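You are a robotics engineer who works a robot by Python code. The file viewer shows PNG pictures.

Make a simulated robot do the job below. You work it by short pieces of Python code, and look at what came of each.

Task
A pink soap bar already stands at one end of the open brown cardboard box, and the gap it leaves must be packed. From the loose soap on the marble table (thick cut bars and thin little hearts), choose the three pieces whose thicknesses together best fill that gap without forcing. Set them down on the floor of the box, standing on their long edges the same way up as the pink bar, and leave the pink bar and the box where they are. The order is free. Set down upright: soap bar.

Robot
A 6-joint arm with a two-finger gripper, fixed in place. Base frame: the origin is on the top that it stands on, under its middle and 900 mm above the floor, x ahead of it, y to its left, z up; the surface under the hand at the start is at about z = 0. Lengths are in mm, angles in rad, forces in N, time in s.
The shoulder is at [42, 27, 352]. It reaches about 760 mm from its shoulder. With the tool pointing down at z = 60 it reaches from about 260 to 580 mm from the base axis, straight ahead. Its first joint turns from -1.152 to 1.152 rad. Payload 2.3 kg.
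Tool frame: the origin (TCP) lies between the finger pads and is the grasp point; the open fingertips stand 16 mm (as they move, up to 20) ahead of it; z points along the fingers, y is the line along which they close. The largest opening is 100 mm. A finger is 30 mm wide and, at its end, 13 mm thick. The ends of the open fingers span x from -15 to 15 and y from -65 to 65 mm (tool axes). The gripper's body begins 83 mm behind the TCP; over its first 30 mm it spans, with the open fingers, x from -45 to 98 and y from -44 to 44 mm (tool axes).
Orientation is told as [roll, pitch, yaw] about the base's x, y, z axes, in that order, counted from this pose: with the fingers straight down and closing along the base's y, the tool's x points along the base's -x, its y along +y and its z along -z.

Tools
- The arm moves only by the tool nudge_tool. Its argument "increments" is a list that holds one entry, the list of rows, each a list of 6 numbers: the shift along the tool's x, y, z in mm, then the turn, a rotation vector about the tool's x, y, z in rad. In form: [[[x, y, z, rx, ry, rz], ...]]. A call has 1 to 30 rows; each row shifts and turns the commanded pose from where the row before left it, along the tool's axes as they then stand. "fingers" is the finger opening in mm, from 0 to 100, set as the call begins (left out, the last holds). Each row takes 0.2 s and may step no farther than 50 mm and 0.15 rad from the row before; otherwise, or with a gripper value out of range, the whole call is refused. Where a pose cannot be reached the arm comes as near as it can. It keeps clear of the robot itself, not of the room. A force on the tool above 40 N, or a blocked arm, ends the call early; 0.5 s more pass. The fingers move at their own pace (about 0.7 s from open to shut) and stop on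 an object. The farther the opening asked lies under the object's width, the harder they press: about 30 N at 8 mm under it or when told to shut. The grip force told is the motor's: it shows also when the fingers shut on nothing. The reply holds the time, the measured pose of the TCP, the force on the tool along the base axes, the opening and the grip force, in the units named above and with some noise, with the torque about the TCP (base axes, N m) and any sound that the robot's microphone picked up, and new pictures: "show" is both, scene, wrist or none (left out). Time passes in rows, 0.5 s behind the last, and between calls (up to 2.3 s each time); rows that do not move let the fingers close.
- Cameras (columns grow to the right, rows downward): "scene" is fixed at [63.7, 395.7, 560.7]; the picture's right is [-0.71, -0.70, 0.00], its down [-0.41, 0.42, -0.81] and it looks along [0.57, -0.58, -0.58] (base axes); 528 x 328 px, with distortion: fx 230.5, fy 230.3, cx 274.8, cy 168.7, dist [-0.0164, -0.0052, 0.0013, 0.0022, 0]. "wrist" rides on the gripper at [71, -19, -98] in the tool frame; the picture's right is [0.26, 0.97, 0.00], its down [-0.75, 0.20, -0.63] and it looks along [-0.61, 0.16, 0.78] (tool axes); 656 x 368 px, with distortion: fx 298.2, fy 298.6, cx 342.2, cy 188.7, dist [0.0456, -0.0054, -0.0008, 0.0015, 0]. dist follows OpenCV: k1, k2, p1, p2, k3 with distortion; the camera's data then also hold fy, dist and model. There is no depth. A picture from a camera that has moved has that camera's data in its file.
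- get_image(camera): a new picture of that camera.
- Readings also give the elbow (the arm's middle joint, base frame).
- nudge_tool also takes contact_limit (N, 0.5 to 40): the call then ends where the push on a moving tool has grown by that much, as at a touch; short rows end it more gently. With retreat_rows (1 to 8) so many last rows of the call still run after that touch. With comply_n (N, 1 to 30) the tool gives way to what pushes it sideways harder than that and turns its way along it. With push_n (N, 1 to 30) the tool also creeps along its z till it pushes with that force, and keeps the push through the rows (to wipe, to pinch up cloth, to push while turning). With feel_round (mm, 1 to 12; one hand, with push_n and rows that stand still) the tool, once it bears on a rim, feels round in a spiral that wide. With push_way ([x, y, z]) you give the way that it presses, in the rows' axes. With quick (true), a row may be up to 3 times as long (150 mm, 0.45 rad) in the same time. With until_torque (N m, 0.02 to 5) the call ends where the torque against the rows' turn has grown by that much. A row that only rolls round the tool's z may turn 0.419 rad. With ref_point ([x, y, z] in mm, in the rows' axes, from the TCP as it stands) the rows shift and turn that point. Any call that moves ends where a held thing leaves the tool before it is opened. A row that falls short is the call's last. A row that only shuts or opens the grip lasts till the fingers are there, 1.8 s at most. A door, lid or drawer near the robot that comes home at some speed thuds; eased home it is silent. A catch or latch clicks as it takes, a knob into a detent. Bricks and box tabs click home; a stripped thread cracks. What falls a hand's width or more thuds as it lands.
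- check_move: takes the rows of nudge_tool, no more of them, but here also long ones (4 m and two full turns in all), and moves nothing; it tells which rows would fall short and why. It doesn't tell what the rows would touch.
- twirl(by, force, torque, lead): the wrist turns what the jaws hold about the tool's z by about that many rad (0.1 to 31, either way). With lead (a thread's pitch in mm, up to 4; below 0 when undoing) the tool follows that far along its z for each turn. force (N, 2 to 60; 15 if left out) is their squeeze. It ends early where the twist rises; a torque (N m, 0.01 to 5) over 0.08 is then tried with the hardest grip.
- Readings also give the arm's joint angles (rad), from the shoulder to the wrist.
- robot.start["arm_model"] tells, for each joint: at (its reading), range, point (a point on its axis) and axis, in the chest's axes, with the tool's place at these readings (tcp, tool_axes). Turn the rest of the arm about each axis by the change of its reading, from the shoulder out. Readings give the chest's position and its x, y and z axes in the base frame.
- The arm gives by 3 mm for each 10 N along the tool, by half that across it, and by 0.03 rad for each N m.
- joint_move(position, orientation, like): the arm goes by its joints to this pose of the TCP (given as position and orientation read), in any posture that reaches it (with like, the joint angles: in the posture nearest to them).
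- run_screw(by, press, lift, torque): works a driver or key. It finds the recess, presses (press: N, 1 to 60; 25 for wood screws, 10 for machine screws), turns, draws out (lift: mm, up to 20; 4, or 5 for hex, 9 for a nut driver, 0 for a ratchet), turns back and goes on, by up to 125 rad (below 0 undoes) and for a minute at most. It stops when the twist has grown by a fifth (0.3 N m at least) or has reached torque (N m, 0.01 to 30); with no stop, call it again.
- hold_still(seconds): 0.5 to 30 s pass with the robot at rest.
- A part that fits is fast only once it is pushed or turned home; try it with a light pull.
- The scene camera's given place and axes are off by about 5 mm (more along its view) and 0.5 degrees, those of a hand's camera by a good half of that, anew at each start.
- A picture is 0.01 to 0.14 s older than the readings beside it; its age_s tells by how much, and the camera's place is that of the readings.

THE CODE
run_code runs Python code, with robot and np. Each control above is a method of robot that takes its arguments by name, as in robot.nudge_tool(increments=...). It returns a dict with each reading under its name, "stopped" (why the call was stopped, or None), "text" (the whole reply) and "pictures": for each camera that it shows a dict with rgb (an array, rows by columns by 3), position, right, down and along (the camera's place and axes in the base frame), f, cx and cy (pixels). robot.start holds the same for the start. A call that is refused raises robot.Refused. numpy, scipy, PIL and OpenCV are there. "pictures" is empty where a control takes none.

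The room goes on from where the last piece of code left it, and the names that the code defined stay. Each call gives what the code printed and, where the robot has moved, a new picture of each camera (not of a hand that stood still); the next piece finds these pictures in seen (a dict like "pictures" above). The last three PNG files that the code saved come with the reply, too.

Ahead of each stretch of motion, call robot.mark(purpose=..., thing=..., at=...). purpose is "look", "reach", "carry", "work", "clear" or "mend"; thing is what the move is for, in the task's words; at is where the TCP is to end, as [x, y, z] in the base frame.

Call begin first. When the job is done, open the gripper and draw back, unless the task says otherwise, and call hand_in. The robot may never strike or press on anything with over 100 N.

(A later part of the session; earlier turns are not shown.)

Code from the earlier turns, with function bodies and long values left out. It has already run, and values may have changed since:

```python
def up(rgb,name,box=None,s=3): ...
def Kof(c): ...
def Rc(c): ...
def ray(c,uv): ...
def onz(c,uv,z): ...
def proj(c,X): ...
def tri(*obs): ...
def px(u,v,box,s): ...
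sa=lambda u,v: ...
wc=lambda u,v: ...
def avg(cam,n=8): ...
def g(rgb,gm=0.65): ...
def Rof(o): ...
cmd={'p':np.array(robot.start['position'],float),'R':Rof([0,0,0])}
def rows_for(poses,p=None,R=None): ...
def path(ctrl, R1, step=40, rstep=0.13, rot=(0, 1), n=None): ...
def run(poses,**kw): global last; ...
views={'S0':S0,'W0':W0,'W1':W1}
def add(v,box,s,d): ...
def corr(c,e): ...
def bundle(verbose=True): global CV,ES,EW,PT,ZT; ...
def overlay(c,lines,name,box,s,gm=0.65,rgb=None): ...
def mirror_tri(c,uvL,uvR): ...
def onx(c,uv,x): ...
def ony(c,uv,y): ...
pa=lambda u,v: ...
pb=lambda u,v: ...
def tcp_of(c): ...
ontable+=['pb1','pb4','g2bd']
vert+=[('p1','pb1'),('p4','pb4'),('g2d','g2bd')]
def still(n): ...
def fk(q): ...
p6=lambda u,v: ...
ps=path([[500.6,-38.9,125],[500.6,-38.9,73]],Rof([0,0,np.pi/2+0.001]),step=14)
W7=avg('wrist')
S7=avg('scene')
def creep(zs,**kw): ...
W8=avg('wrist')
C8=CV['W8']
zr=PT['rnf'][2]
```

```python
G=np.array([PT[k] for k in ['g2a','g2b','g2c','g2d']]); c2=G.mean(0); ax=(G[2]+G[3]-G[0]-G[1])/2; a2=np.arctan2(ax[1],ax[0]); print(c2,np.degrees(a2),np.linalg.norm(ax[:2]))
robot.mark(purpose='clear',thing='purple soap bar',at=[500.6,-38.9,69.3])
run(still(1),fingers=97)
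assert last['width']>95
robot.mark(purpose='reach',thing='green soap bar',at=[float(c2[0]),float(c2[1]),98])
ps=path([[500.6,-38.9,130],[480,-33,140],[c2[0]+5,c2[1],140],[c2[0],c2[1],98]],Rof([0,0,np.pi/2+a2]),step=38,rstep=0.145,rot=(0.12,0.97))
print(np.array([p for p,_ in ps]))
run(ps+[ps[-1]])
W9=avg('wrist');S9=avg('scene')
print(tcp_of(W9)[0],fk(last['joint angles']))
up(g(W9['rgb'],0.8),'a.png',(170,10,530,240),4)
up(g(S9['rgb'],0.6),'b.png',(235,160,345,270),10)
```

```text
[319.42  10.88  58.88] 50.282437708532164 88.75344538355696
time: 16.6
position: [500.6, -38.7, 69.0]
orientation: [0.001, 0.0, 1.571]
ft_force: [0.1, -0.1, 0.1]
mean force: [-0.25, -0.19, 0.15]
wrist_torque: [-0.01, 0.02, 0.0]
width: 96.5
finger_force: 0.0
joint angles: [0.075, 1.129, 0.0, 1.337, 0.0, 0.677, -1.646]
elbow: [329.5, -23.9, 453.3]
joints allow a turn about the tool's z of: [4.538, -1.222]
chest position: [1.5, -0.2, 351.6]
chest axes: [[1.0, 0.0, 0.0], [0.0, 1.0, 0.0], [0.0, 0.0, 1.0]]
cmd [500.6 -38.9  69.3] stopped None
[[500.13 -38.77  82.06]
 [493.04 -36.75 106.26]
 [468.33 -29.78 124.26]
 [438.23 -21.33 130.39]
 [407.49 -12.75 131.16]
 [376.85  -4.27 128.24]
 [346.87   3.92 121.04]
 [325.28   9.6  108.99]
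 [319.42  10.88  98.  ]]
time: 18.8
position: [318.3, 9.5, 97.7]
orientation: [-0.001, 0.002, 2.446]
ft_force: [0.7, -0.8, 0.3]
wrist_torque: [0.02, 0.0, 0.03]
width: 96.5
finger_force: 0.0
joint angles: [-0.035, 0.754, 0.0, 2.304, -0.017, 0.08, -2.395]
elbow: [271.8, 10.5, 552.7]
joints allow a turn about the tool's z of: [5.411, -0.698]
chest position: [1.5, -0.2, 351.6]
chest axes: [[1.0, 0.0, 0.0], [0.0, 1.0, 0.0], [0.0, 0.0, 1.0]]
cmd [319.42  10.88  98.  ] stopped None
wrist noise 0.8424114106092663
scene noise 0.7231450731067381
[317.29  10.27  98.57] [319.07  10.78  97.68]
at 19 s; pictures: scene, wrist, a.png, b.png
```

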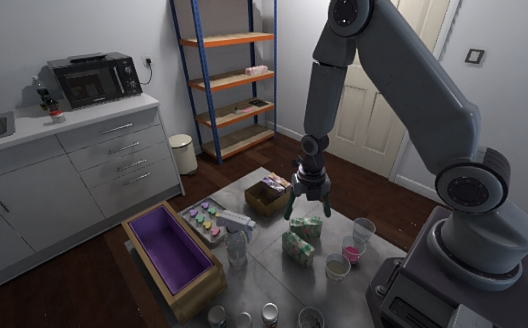

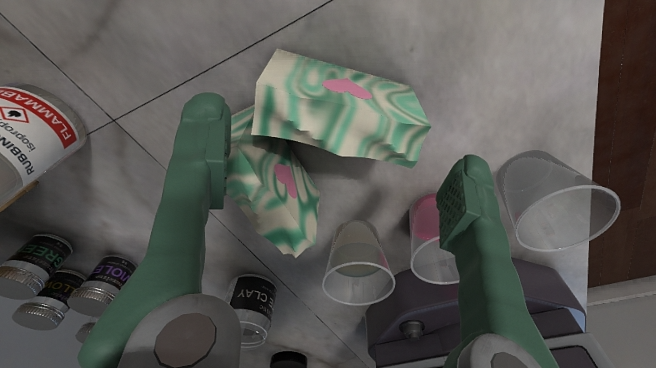

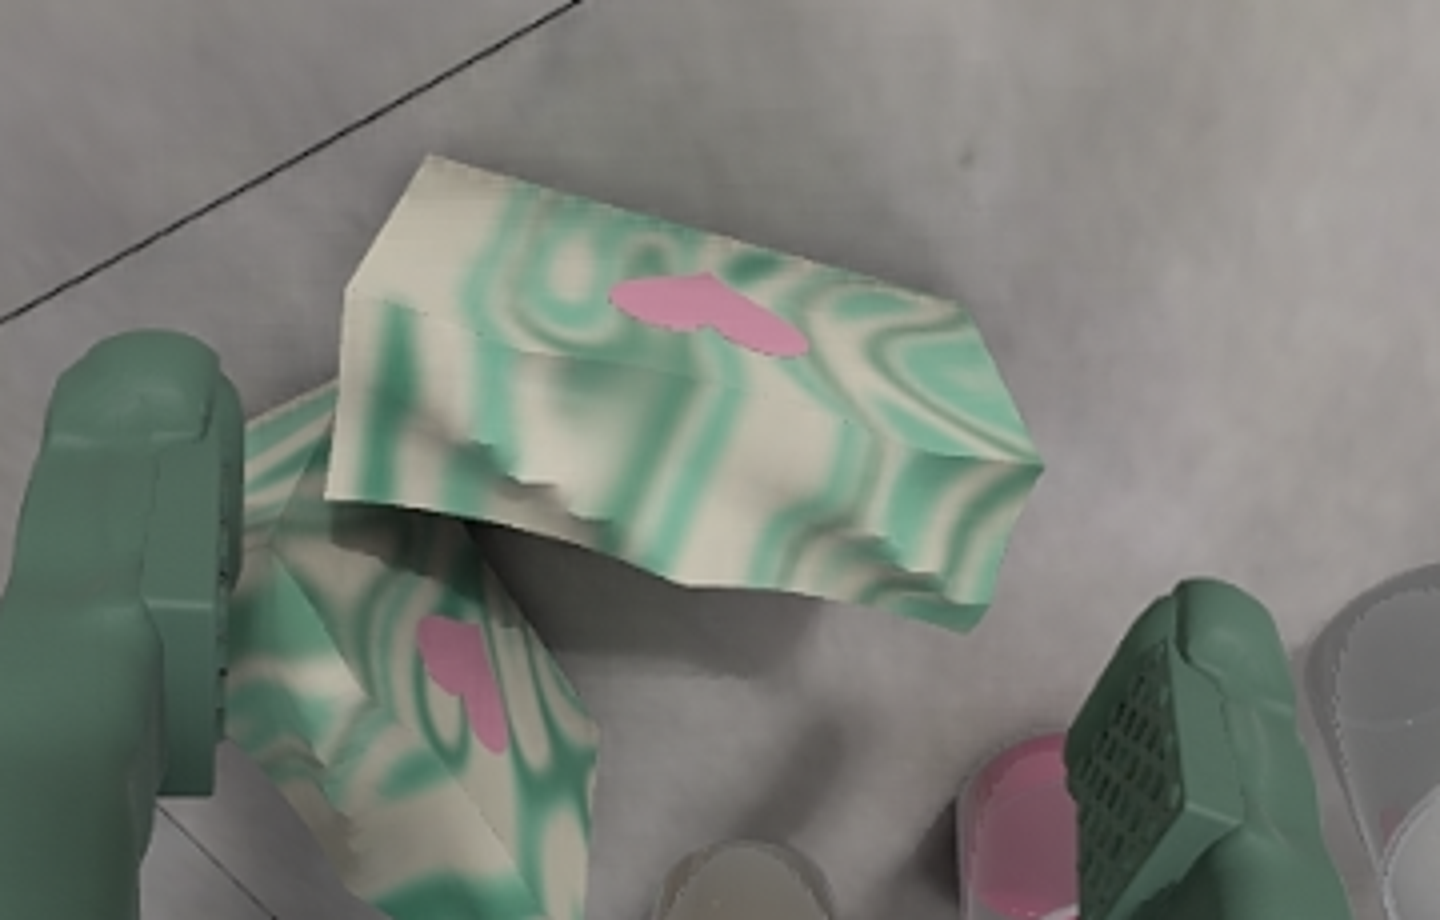

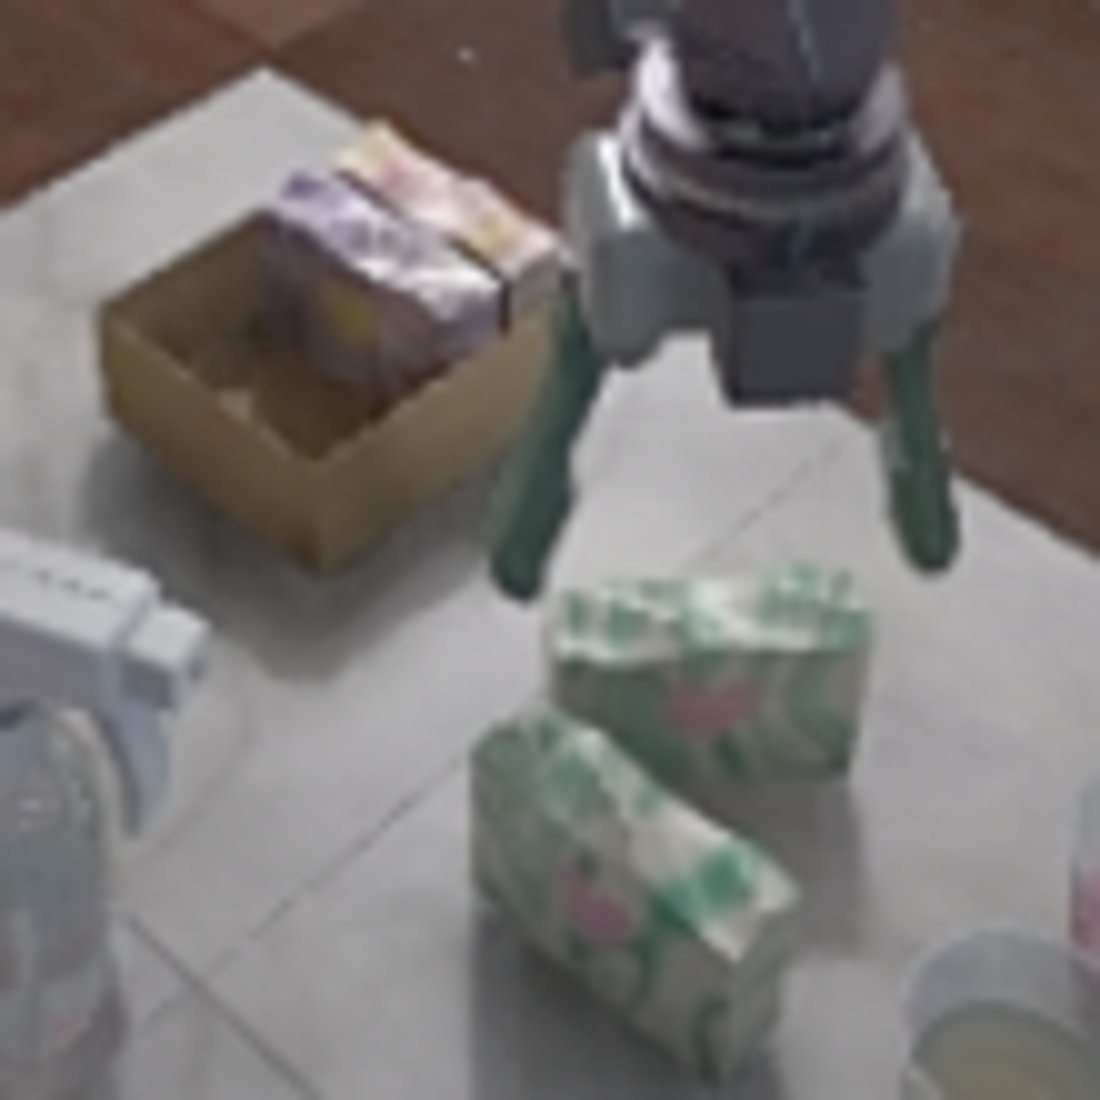

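```python
views['W9']=W9
add('W9',(170,10),4,dict(g2d=(346,290),g2c=(326,498),g2b=(1045,466),g2a=(968,634),g2bd=(429,154),g2bb=(964,305),g1b=(273,545),g1bd=(598,726)))
ontable+=['g2bb']; vert+=[('g2b','g2bb')]
bundle(False)
def intool(v,ks):
    p,R=tcp_of(corr(CV[v],-EW)); return np.array([(PT[k]-p)@R for k in ks])
q=intool('W9',['g2d','g2c','g2b','g2a']); print(q,q.mean(0),tcp_of(corr(CV['W9'],-EW))[0])
q=intool('W4',['p1','p2','p4','p3']); print(q,q.mean(0))
G=np.array([PT[k] for k in ['g2a','g2b','g2c','g2d']]); c2=G.mean(0); ax=(G[2]+G[3]-G[0]-G[1])/2; a2=np.arctan2(ax[1],ax[0]); print(c2,np.degrees(a2))
print([PT[k] for k in ['g1a','g1b','g1c','g1d']])
```

```text
EW [-0.95 -0.48 -1.27] [ 2.32  2.03 -4.99] sd [0.62 0.96 1.11] [1.88 1.65 1.6 ] 
ES [ 4.54 -2.89  7.47] [-3.74  1.67  0.35] zt -0.2560506326726712 cost 69.74790113795102
[[ 13.09 -45.94  41.26]
 [-13.27 -46.06  38.07]
 [ 12.9   42.74  41.45]
 [-13.02  42.69  39.22]] [-0.07 -1.64 40.  ] [317.44   9.95  98.71]
[[ 12.99 -44.5    5.22]
 [-13.46 -44.65   9.02]
 [ 12.85  43.62   8.93]
 [-12.32  43.09   5.29]] [ 0.01 -0.61  7.11]
[318.56  11.09  58.71] 50.07365556833823
[array([333.7 ,  91.43,  60.72]), array([333.72,  65.19,  58.66]), array([243.21,  91.05,  58.7 ]), array([245.31,  66.36,  56.8 ])]
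at 19 s; pictures: none, as the robot has not moved
```

```python
robot.mark(purpose='reach',thing='green soap bar',at=[319.2,11.2,65])
run(path([[319.2,11.2,85],[319.2,11.2,64.6]],Rof([0,0,np.pi/2+a2]),step=6),contact_limit=5)
print(fk(last['joint angles']))
if last['stopped'] is None and abs(last['position'][2]-64.8)<1.8:
    run(still(2),fingers=82)
W10=avg('wrist')
print(tcp_of(W10)[0],fk(last['joint angles']))
up(g(W10['rgb'],0.8),'a.png',(150,40,560,280),3.4)
```

```text
time: 20.9
position: [318.8, 12.2, 65.3]
orientation: [-0.003, 0.0, 2.444]
ft_force: [0.2, 0.6, 0.3]
wrist_torque: [-0.01, 0.01, -0.01]
width: 96.5
finger_force: 0.0
joint angles: [-0.038, 0.88, 0.0, 2.272, -0.028, -0.012, -2.377]
elbow: [295.3, 10.7, 524.5]
joints allow a turn about the tool's z of: [6.283, -3.316]
chest position: [1.5, -0.2, 351.6]
chest axes: [[1.0, 0.0, 0.0], [0.0, 1.0, 0.0], [0.0, 0.0, 1.0]]
cmd [319.2  11.2  64.6] stopped None
[319.07  12.1   64.89]
time: 21.6
position: [318.6, 12.1, 65.3]
orientation: [-0.003, 0.002, 2.444]
ft_force: [0.4, 0.0, -0.4]
mean force: [0.15, 0.1, 0.56]
wrist_torque: [-0.02, -0.01, 0.0]
width: 89.7
finger_force: 24.1
joint angles: [-0.038, 0.88, 0.0, 2.274, -0.031, -0.016, -2.375]
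elbow: [295.3, 10.7, 524.5]
joints allow a turn about the tool's z of: [6.283, -3.316]
chest position: [1.5, -0.2, 351.6]
chest axes: [[1.0, 0.0, 0.0], [0.0, 1.0, 0.0], [0.0, 0.0, 1.0]]
cmd [319.2  11.2  64.6] stopped None
wrist noise 0.8753150796387016
[318.07  11.61  65.43] [319.    12.13  64.85]
at 22 s; pictures: scene, wrist, a.png
```

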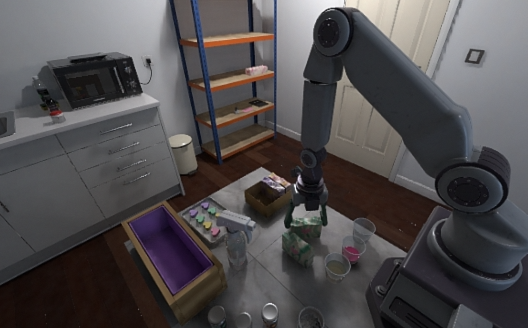

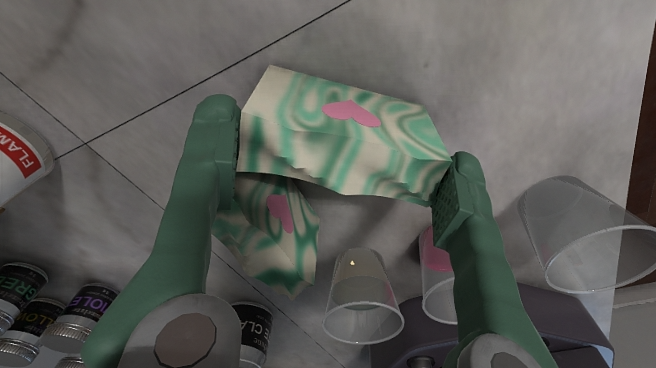

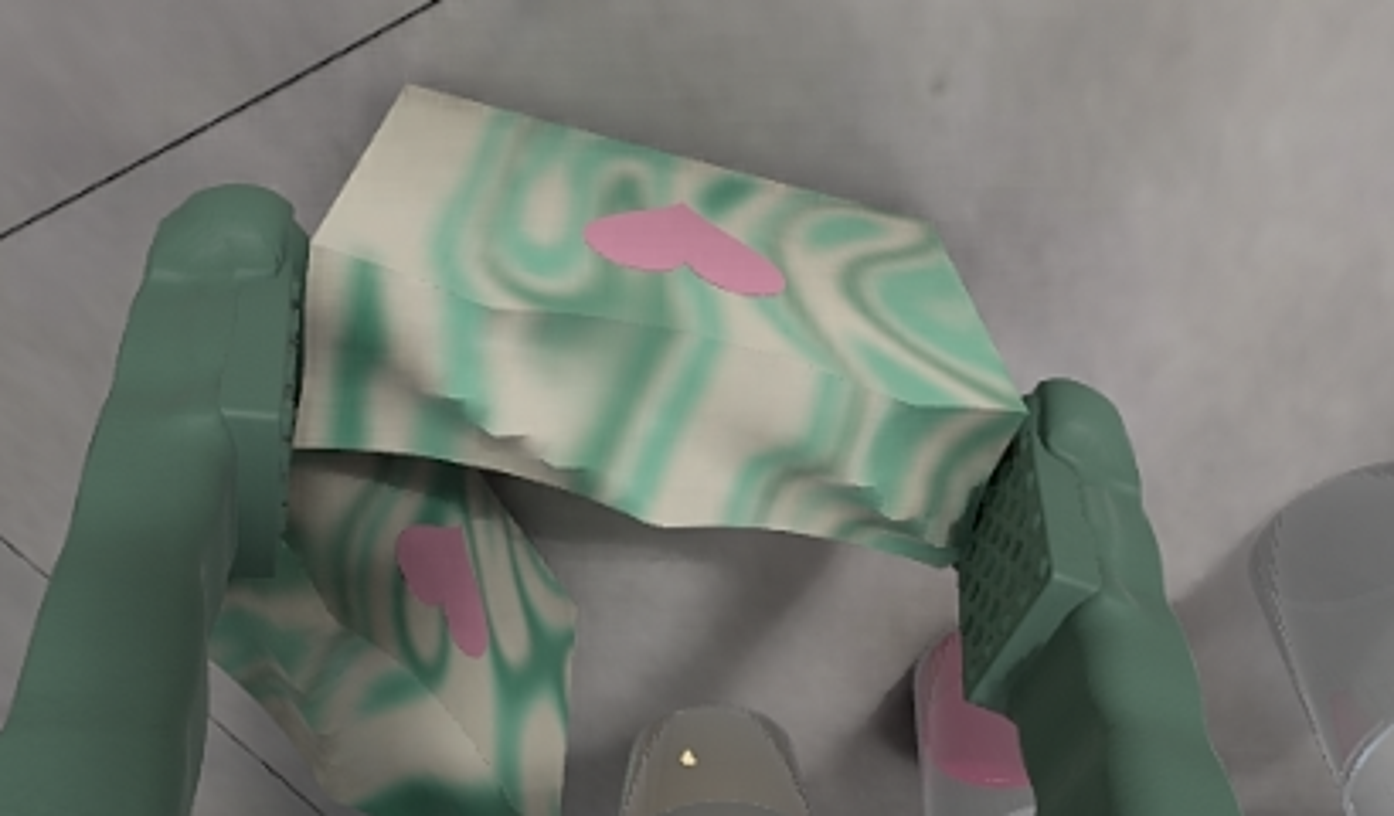

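```python
robot.mark(purpose='carry',thing='green soap bar',at=[500.6,-7.5,69])
ps=path([[319.2,11.2,175],[335,10,185],[490,-7,185],[500.6,-7.5,147]],Rof([0,0,np.pi/2+0.001]),step=30,rstep=0.135,rot=(0.22,0.97))
print(np.array([p for p,_ in ps]))
run(ps+[ps[-1]])
W11=avg('wrist');S11=avg('scene')
print(tcp_of(W11)[0],fk(last['joint angles']))
up(g(W11['rgb'],0.7),'a.png',(180,0,520,260),4)
up(g(S11['rgb'],0.6),'b.png',(225,130,315,220),12)
```

```text
[[319.28  11.19  76.05]
 [320.24  11.11  98.93]
 [324.89  10.66 127.13]
 [338.2    9.31 152.16]
 [361.8    6.86 167.71]
 [389.46   3.95 174.22]
 [417.88   0.94 175.44]
 [446.23  -2.04 172.98]
 [473.95  -4.93 166.58]
 [494.15  -6.95 156.24]
 [500.6   -7.5  147.  ]]
time: 24.2
position: [500.9, -5.8, 146.3]
orientation: [0.005, -0.002, 1.57]
ft_force: [0.1, 0.1, -1.5]
wrist_torque: [-0.04, 0.01, -0.01]
width: 89.7
finger_force: 23.5
joint angles: [0.012, 0.941, 0.0, 1.381, 0.0, 0.826, -1.581]
elbow: [303.5, -4.6, 505.3]
joints allow a turn about the tool's z of: [4.538, -1.396]
chest position: [1.5, -0.2, 351.6]
chest axes: [[1.0, 0.0, 0.0], [0.0, 1.0, 0.0], [0.0, 0.0, 1.0]]
cmd [500.6  -7.5 147. ] stopped None
wrist noise 0.754622667705001
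scene noise 0.7221239815918116
[499.82  -6.9  146.03] [499.27  -6.03 146.06]
at 24 s; pictures: scene, wrist, a.png, b.png
```

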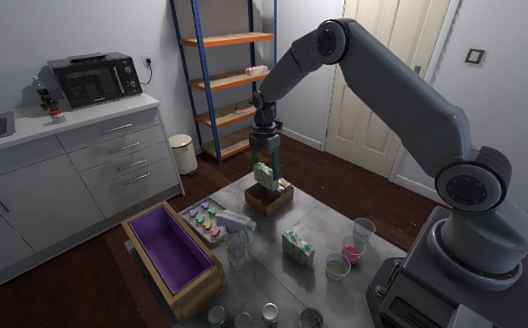

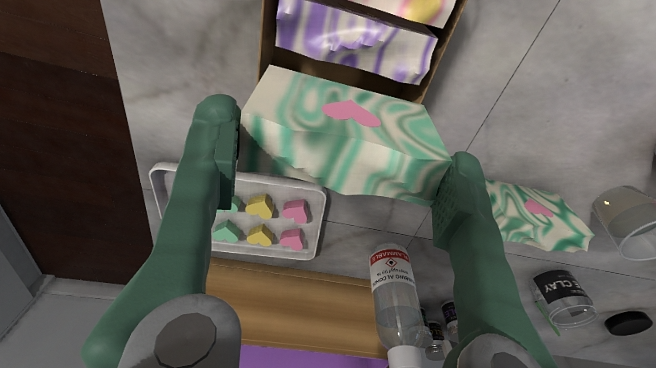

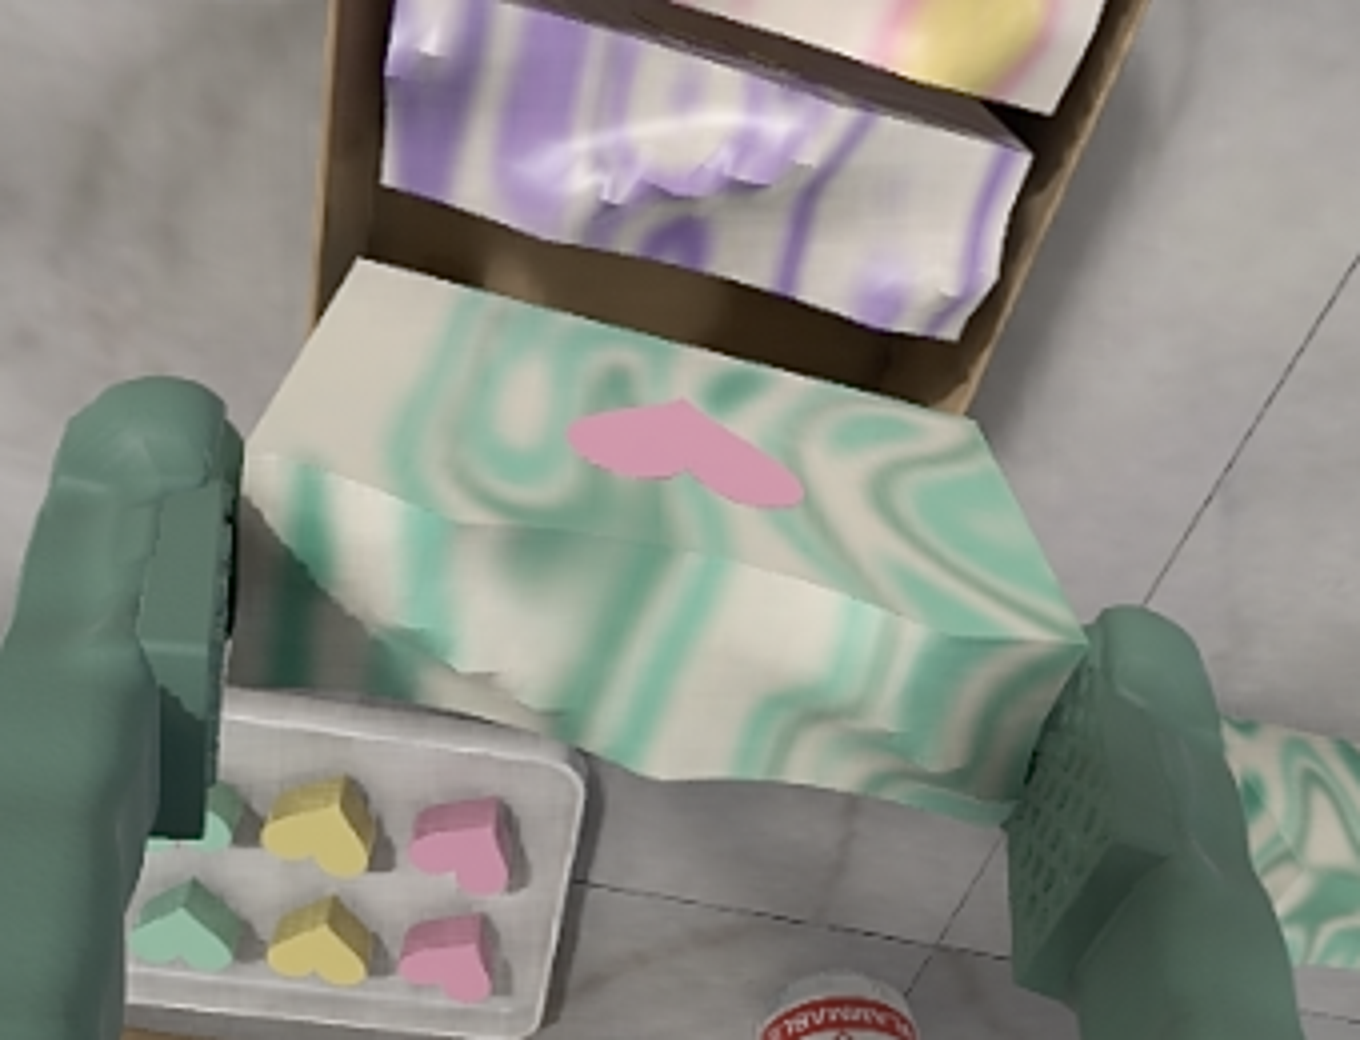

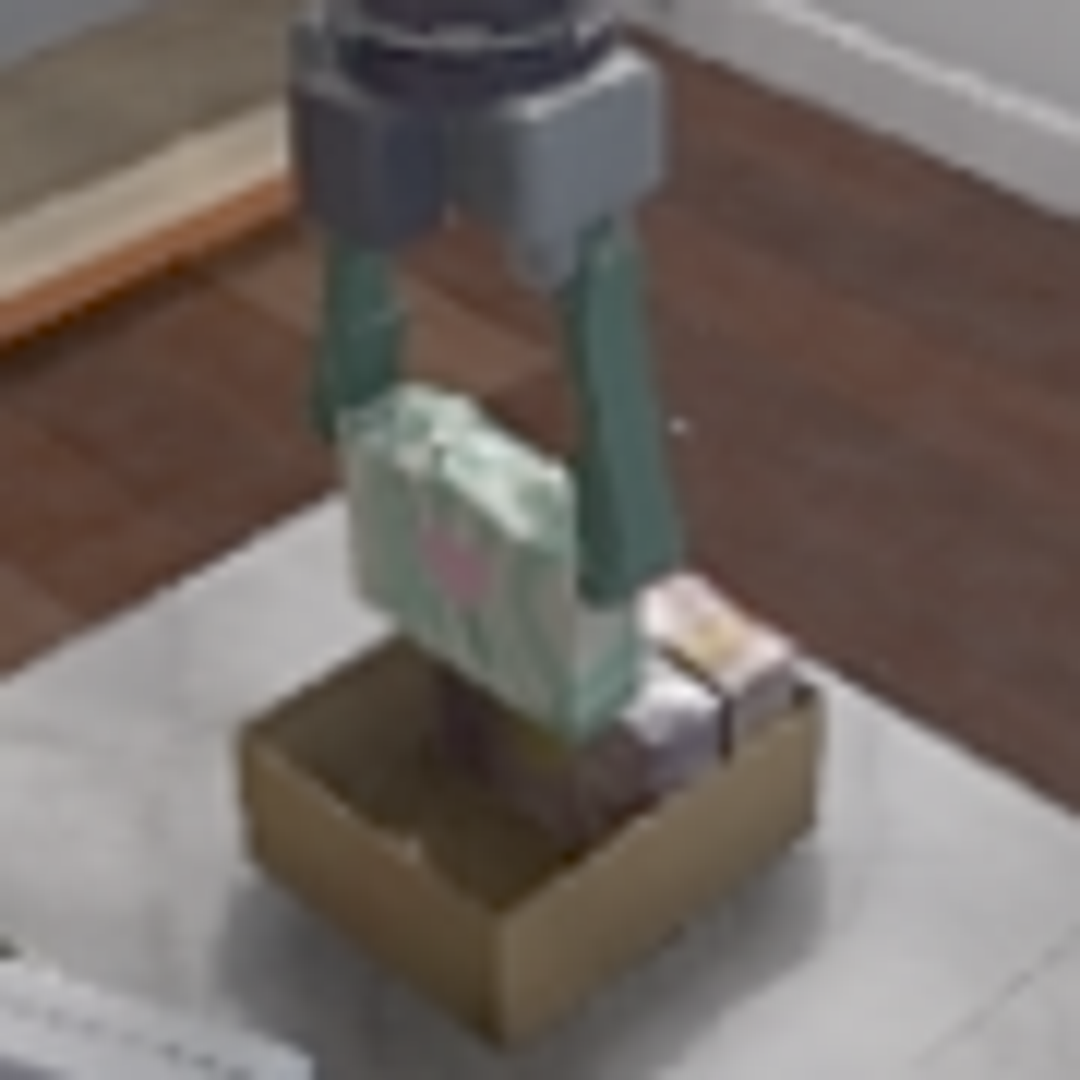

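```python
C11=corr(W11,EW); C10=corr(W10,EW)
print('purple',[onz(C11,p6(*p),PT[k][2]+4.1) for k,p in dict(p2=(382,185),p3=(957,341),p4=(1033,155)).items()],'pink',onz(C11,p6(1054,115),PT['knf'][2]),PT['knf'])
B=[onz(C10,p6(*p),ZT) for p in [(358,257),(975,420)]]+[onz(C10,p6(*p),PT[k][2]) for k,p in dict(g2d=(246,445),g2b=(1087,643),g2c=(226,686)).items()]
print('bar',[(b-C10['position'])@Rc(C10).T@Rc(C11)+C11['position'] for b in B])
print(PT['rnf'],PT['rff'])
```

```text
purple [array([544.78, -24.94,  59.83]), array([457.42, -25.78,  63.66]), array([456.66, -51.26,  60.11])] pink [456.6  -56.61  61.46] [456.11 -56.17  61.46]
bar [array([544.21, -21.29,  80.03]), array([456.09, -20.86,  80.58]), array([544.35, -21.61, 137.75]), array([456.59, -21.03, 138.21]), array([544.62,   5.1 , 140.87])]
[445.59  42.74  50.08] [554.13  42.67  49.97]
at 24 s; pictures: none, as the robot has not moved
```

```python
run(path([[500.8,-7.2,125],[500.8,-7.2,74]],Rof([0,0,np.pi/2+0.004]),step=14))
assert last['stopped'] is None and last['ft_force'][2]<0.5
creep([72.6,71.4,70.4,69.6,68.9,68.3,67.9,67.9],contact_limit=3)
W12=avg('wrist');S12=avg('scene')
print(tcp_of(W12)[0],fk(last['joint angles']))
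up(g(W12['rgb'],0.7),'a.png',(180,0,520,260),4)
up(g(S12['rgb'],0.6),'b.png',(225,130,315,220),12)
```

```text
time: 26.0
position: [500.6, -6.9, 75.1]
orientation: [0.003, -0.002, 1.572]
ft_force: [0.7, 0.7, -1.3]
wrist_torque: [0.0, 0.01, 0.0]
width: 89.7
finger_force: 23.8
joint angles: [0.014, 1.114, 0.0, 1.346, 0.0, 0.684, -1.585]
elbow: [326.4, -3.8, 459.6]
joints allow a turn about the tool's z of: [4.538, -1.396]
chest position: [1.5, -0.2, 351.6]
chest axes: [[1.0, 0.0, 0.0], [0.0, 1.0, 0.0], [0.0, 0.0, 1.0]]
cmd [500.8  -7.2  74. ] stopped None
time: 27.8
position: [501.5, -5.4, 68.4]
orientation: [0.001, 0.002, 1.57]
ft_force: [-0.1, 0.8, -0.2]
wrist_torque: [0.01, -0.07, 0.02]
width: 89.7
finger_force: 23.6
joint angles: [0.014, 1.129, 0.0, 1.339, 0.002, 0.677, -1.587]
elbow: [328.0, -5.4, 453.7]
joints allow a turn about the tool's z of: [4.538, -1.396]
chest position: [1.5, -0.2, 351.6]
chest axes: [[1.0, 0.0, 0.0], [0.0, 1.0, 0.0], [0.0, 0.0, 1.0]]
cmd [500.8  -7.2  67.9] stopped None
wrist noise 1.0684249118618605
scene noise 0.7222278938841533
[500.77  -7.22  69.89] [500.72  -6.78  68.76]
at 28 s; pictures: scene, wrist, a.png, b.png
```

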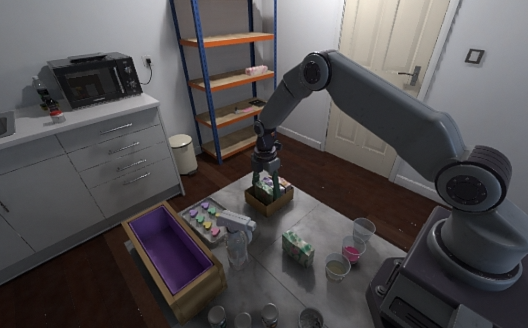

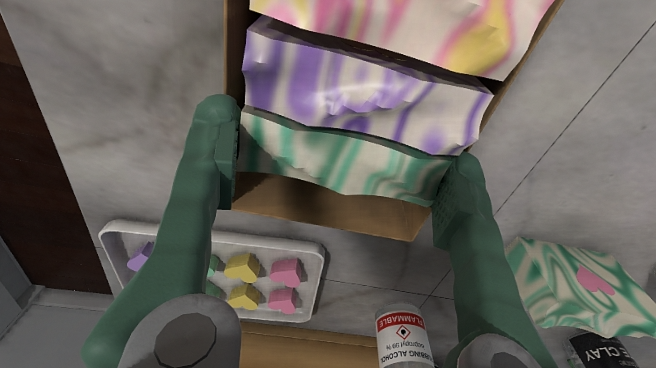

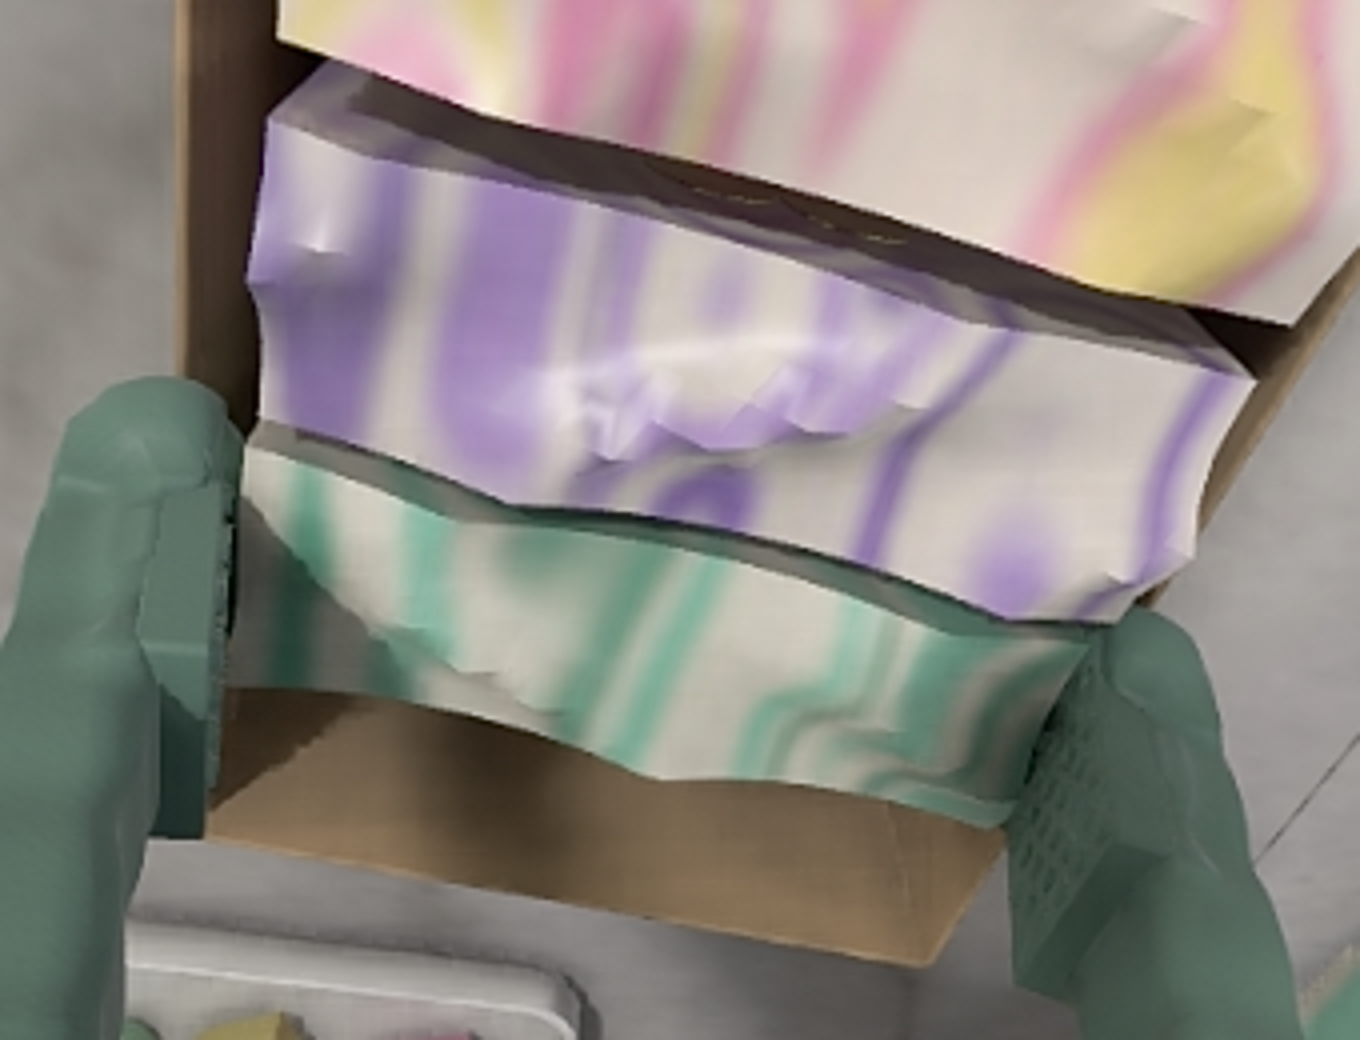

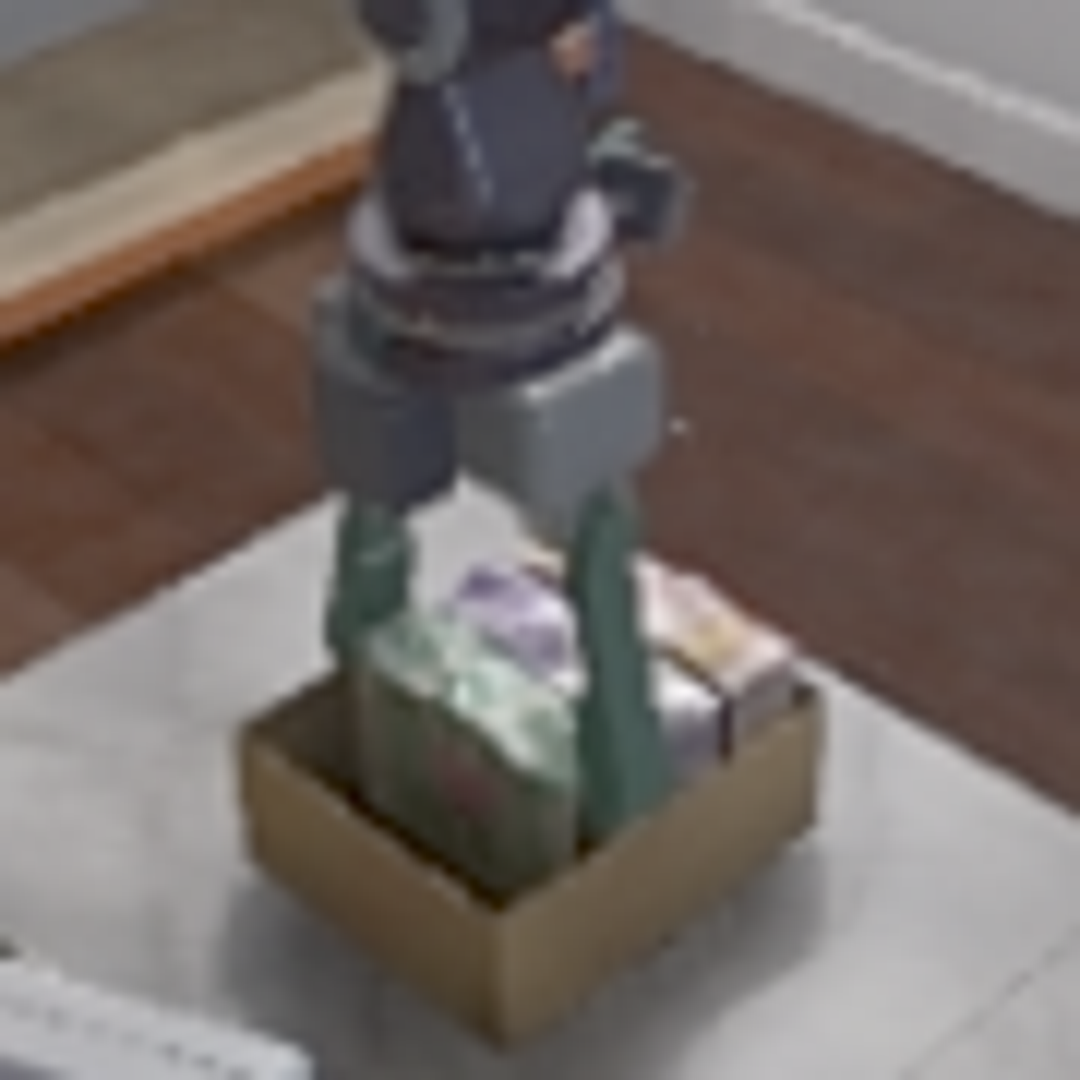

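```python
robot.mark(purpose='clear',thing='green soap bar',at=[500.8,-7.2,69])
run(still(1),fingers=97)
assert last['width']>95
robot.mark(purpose='reach',thing='second green soap bar',at=[289.6,78.6,98])
ps=path([[500.8,-7.2,135],[485,-1,140],[295,76,140],[289.6,78.6,98]],Rof([0,0,np.pi/2]),step=38)
print(np.array([p for p,_ in ps]))
run(ps+[ps[-1]])
W13=avg('wrist');S13=avg('scene')
print(tcp_of(W13)[0],fk(last['joint angles']))
up(g(W13['rgb'],0.8),'a.png',(170,10,530,240),4)
up(g(S13['rgb'],0.6),'b.png',(235,160,345,270),10)
```

```text
time: 28.7
position: [500.2, -7.6, 67.2]
orientation: [0.001, 0.002, 1.57]
ft_force: [0.1, -0.1, -0.2]
mean force: [-0.12, 0.11, 0.18]
wrist_torque: [-0.03, -0.04, -0.01]
width: 96.2
finger_force: 0.1
joint angles: [0.014, 1.131, 0.0, 1.337, 0.002, 0.675, -1.587]
elbow: [328.0, -5.4, 453.7]
joints allow a turn about the tool's z of: [4.538, -1.396]
chest position: [1.5, -0.2, 351.6]
chest axes: [[1.0, 0.0, 0.0], [0.0, 1.0, 0.0], [0.0, 0.0, 1.0]]
cmd [500.8  -7.2  67.9] stopped None
[[500.32  -7.01  82.87]
 [491.11  -3.32 110.59]
 [460.67   8.97 127.3 ]
 [426.26  22.89 131.84]
 [391.56  36.96 131.71]
 [357.01  50.99 128.38]
 [322.98  64.85 121.27]
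 [297.53  75.27 109.76]
 [289.6   78.6   98.  ]]
time: 31.0
position: [287.4, 77.8, 98.0]
orientation: [0.001, 0.002, 1.57]
ft_force: [-0.5, -0.1, -1.1]
wrist_torque: [0.0, 0.0, -0.01]
width: 96.2
finger_force: 0.0
joint angles: [-0.264, 0.742, 0.0, 2.389, 0.031, 0.01, -1.339]
elbow: [260.3, 70.3, 551.2]
joints allow a turn about the tool's z of: [6.283, -4.538]
chest position: [1.5, -0.2, 351.6]
chest axes: [[1.0, 0.0, 0.0], [0.0, 1.0, 0.0], [0.0, 0.0, 1.0]]
cmd [289.6  78.6  98. ] stopped None
wrist noise 0.7391179470713741
scene noise 0.722624573064616
[286.87  76.77  98.66] [288.23  77.96  97.6 ]
at 31 s; pictures: scene, wrist, a.png, b.png
```

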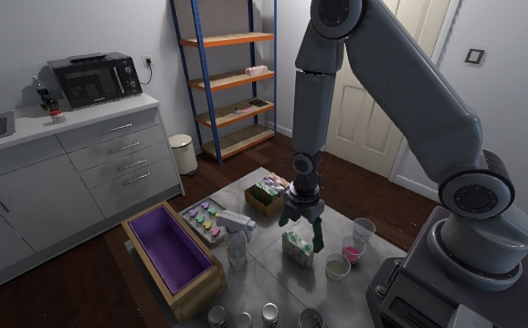

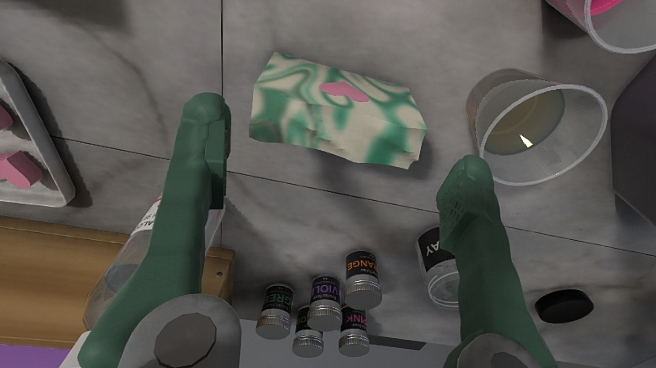

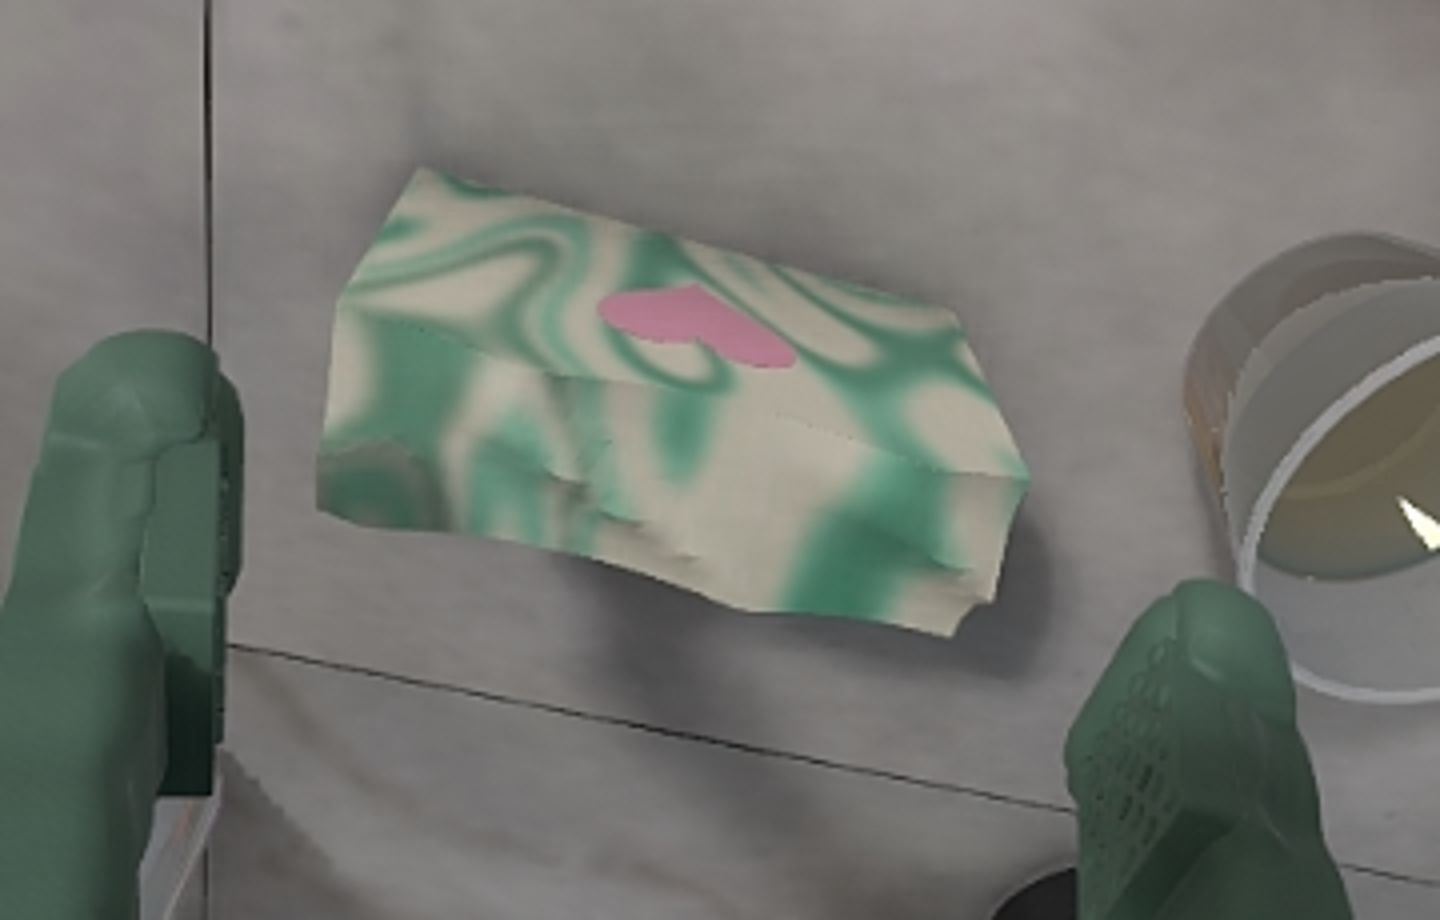

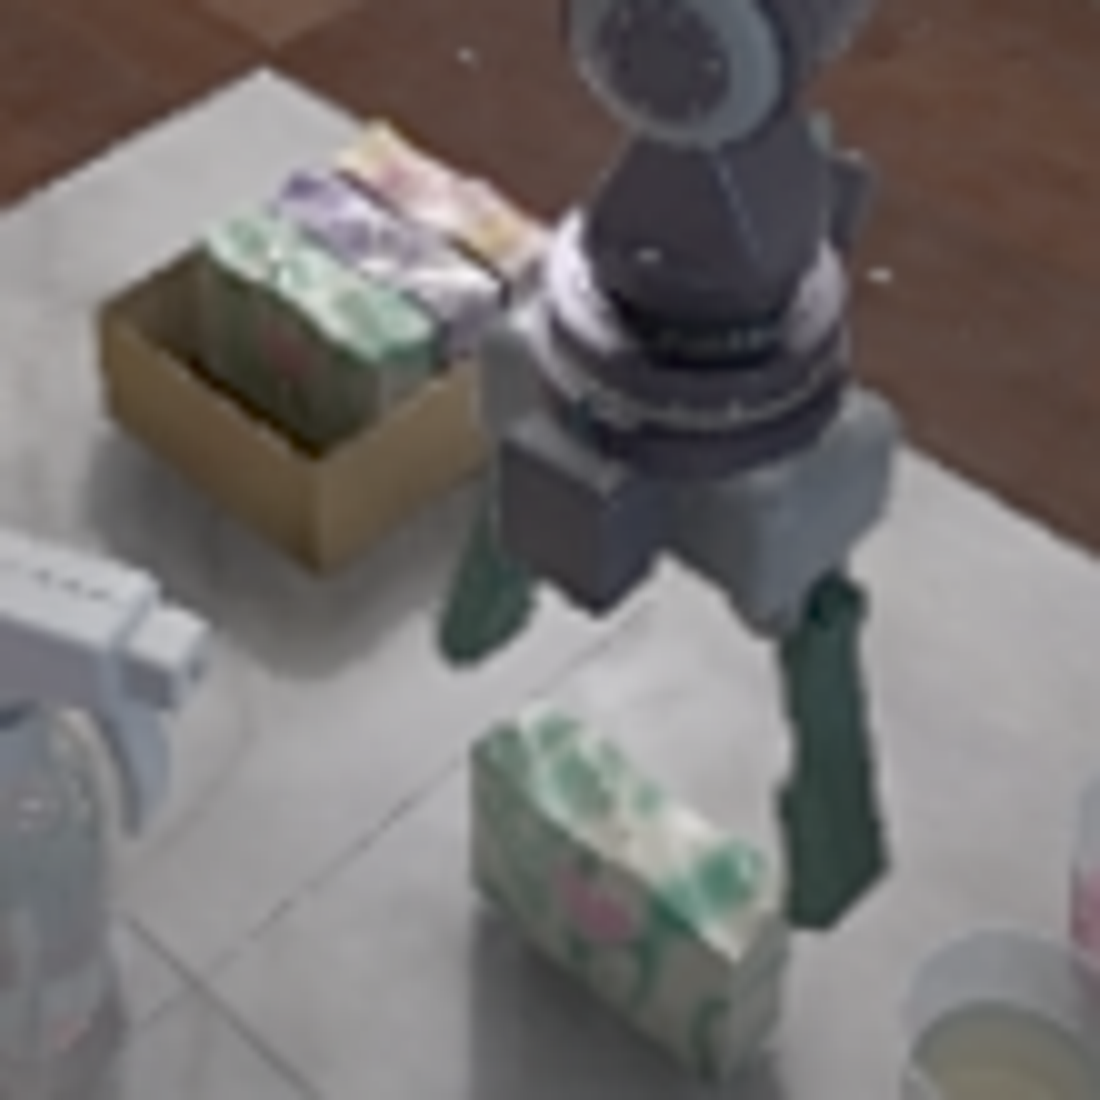

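```python
C13=corr(W13,EW); p13=lambda u,v:px(u,v,(170,10),4)
print([onz(C13,p13(*p),ZT) for p in [(418,165),(952,312)]])
T=np.array([onz(C13,p13(*p),z) for p,z in [((338,299),57.8),((316,509),60.5),((1031,480),57.8),((950,640),57.5)]]); print(T,T.mean(0),T.mean(0)-tcp_of(W13)[0])
ps=path([[290.4,78.6,88],[290.4,78.6,64.6]],Rof([0,0,np.pi/2]),step=6)
print(robot.check_move(increments=[rows_for(ps)])['text'])
```

```text
[array([334.19,  65.7 ,  -0.26]), array([245.63,  65.9 ,  -0.26])]
[[333.67  64.88  57.8 ]
 [333.99  91.89  60.5 ]
 [245.25  65.85  57.8 ]
 [245.32  92.27  57.5 ]] [289.56  78.72  58.4 ] [  2.69   1.95 -40.26]
every row is in reach
at 31 s; pictures: scene, wrist
```

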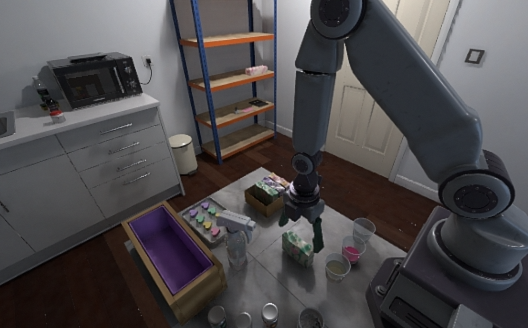

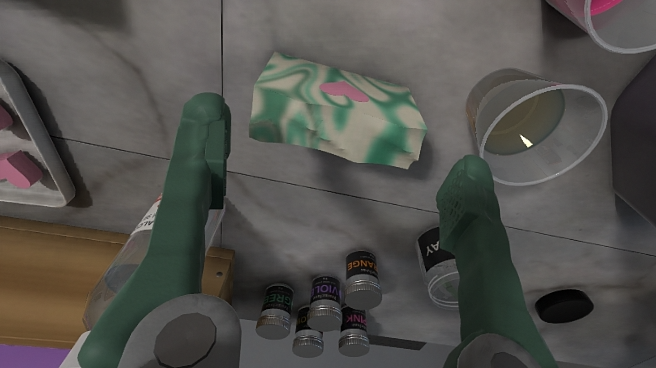

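```python
robot.mark(purpose='reach',thing='second green soap bar',at=[290,78.7,65])
run(path([[290,78.7,88],[290,78.7,64.6]],Rof([0,0,np.pi/2-0.003]),step=6),contact_limit=5)
print(fk(last['joint angles']))
if last['stopped'] is None and np.abs(fk(last['joint angles'])-[289.7,78.7,64.8]).max()<1.8:
    run(still(2),fingers=82)
W14=avg('wrist')
print(tcp_of(W14)[0],fk(last['joint angles']))
up(g(W14['rgb'],0.8),'a.png',(180,0,520,260),4)
```

```text
time: 33.1
position: [289.5, 79.9, 64.4]
orientation: [0.001, 0.002, 1.57]
ft_force: [0.7, 0.5, 0.2]
wrist_torque: [-0.01, -0.03, 0.01]
width: 96.2
finger_force: 0.1
joint angles: [-0.265, 0.874, 0.0, 2.349, -0.016, -0.079, -1.29]
elbow: [286.1, 78.3, 523.1]
joints allow a turn about the tool's z of: [4.363, -1.745]
chest position: [1.5, -0.2, 351.6]
chest axes: [[1.0, 0.0, 0.0], [0.0, 1.0, 0.0], [0.0, 0.0, 1.0]]
cmd [290.   78.7  64.6] stopped None
[289.57  78.84  65.31]
time: 33.9
position: [289.5, 79.9, 64.4]
orientation: [0.001, 0.002, 1.57]
ft_force: [-0.1, -0.1, 0.5]
mean force: [0.22, 0.1, 0.33]
wrist_torque: [0.03, 0.03, 0.03]
width: 89.0
finger_force: 23.8
joint angles: [-0.265, 0.874, 0.0, 2.349, -0.017, -0.079, -1.288]
elbow: [286.1, 78.3, 523.1]
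joints allow a turn about the tool's z of: [4.363, -1.745]
chest position: [1.5, -0.2, 351.6]
chest axes: [[1.0, 0.0, 0.0], [0.0, 1.0, 0.0], [0.0, 0.0, 1.0]]
cmd [290.   78.7  64.6] stopped None
wrist noise 2.012793174653818
[288.15  78.79  65.87] [289.56  78.86  65.31]
at 34 s; pictures: scene, wrist, a.png
```

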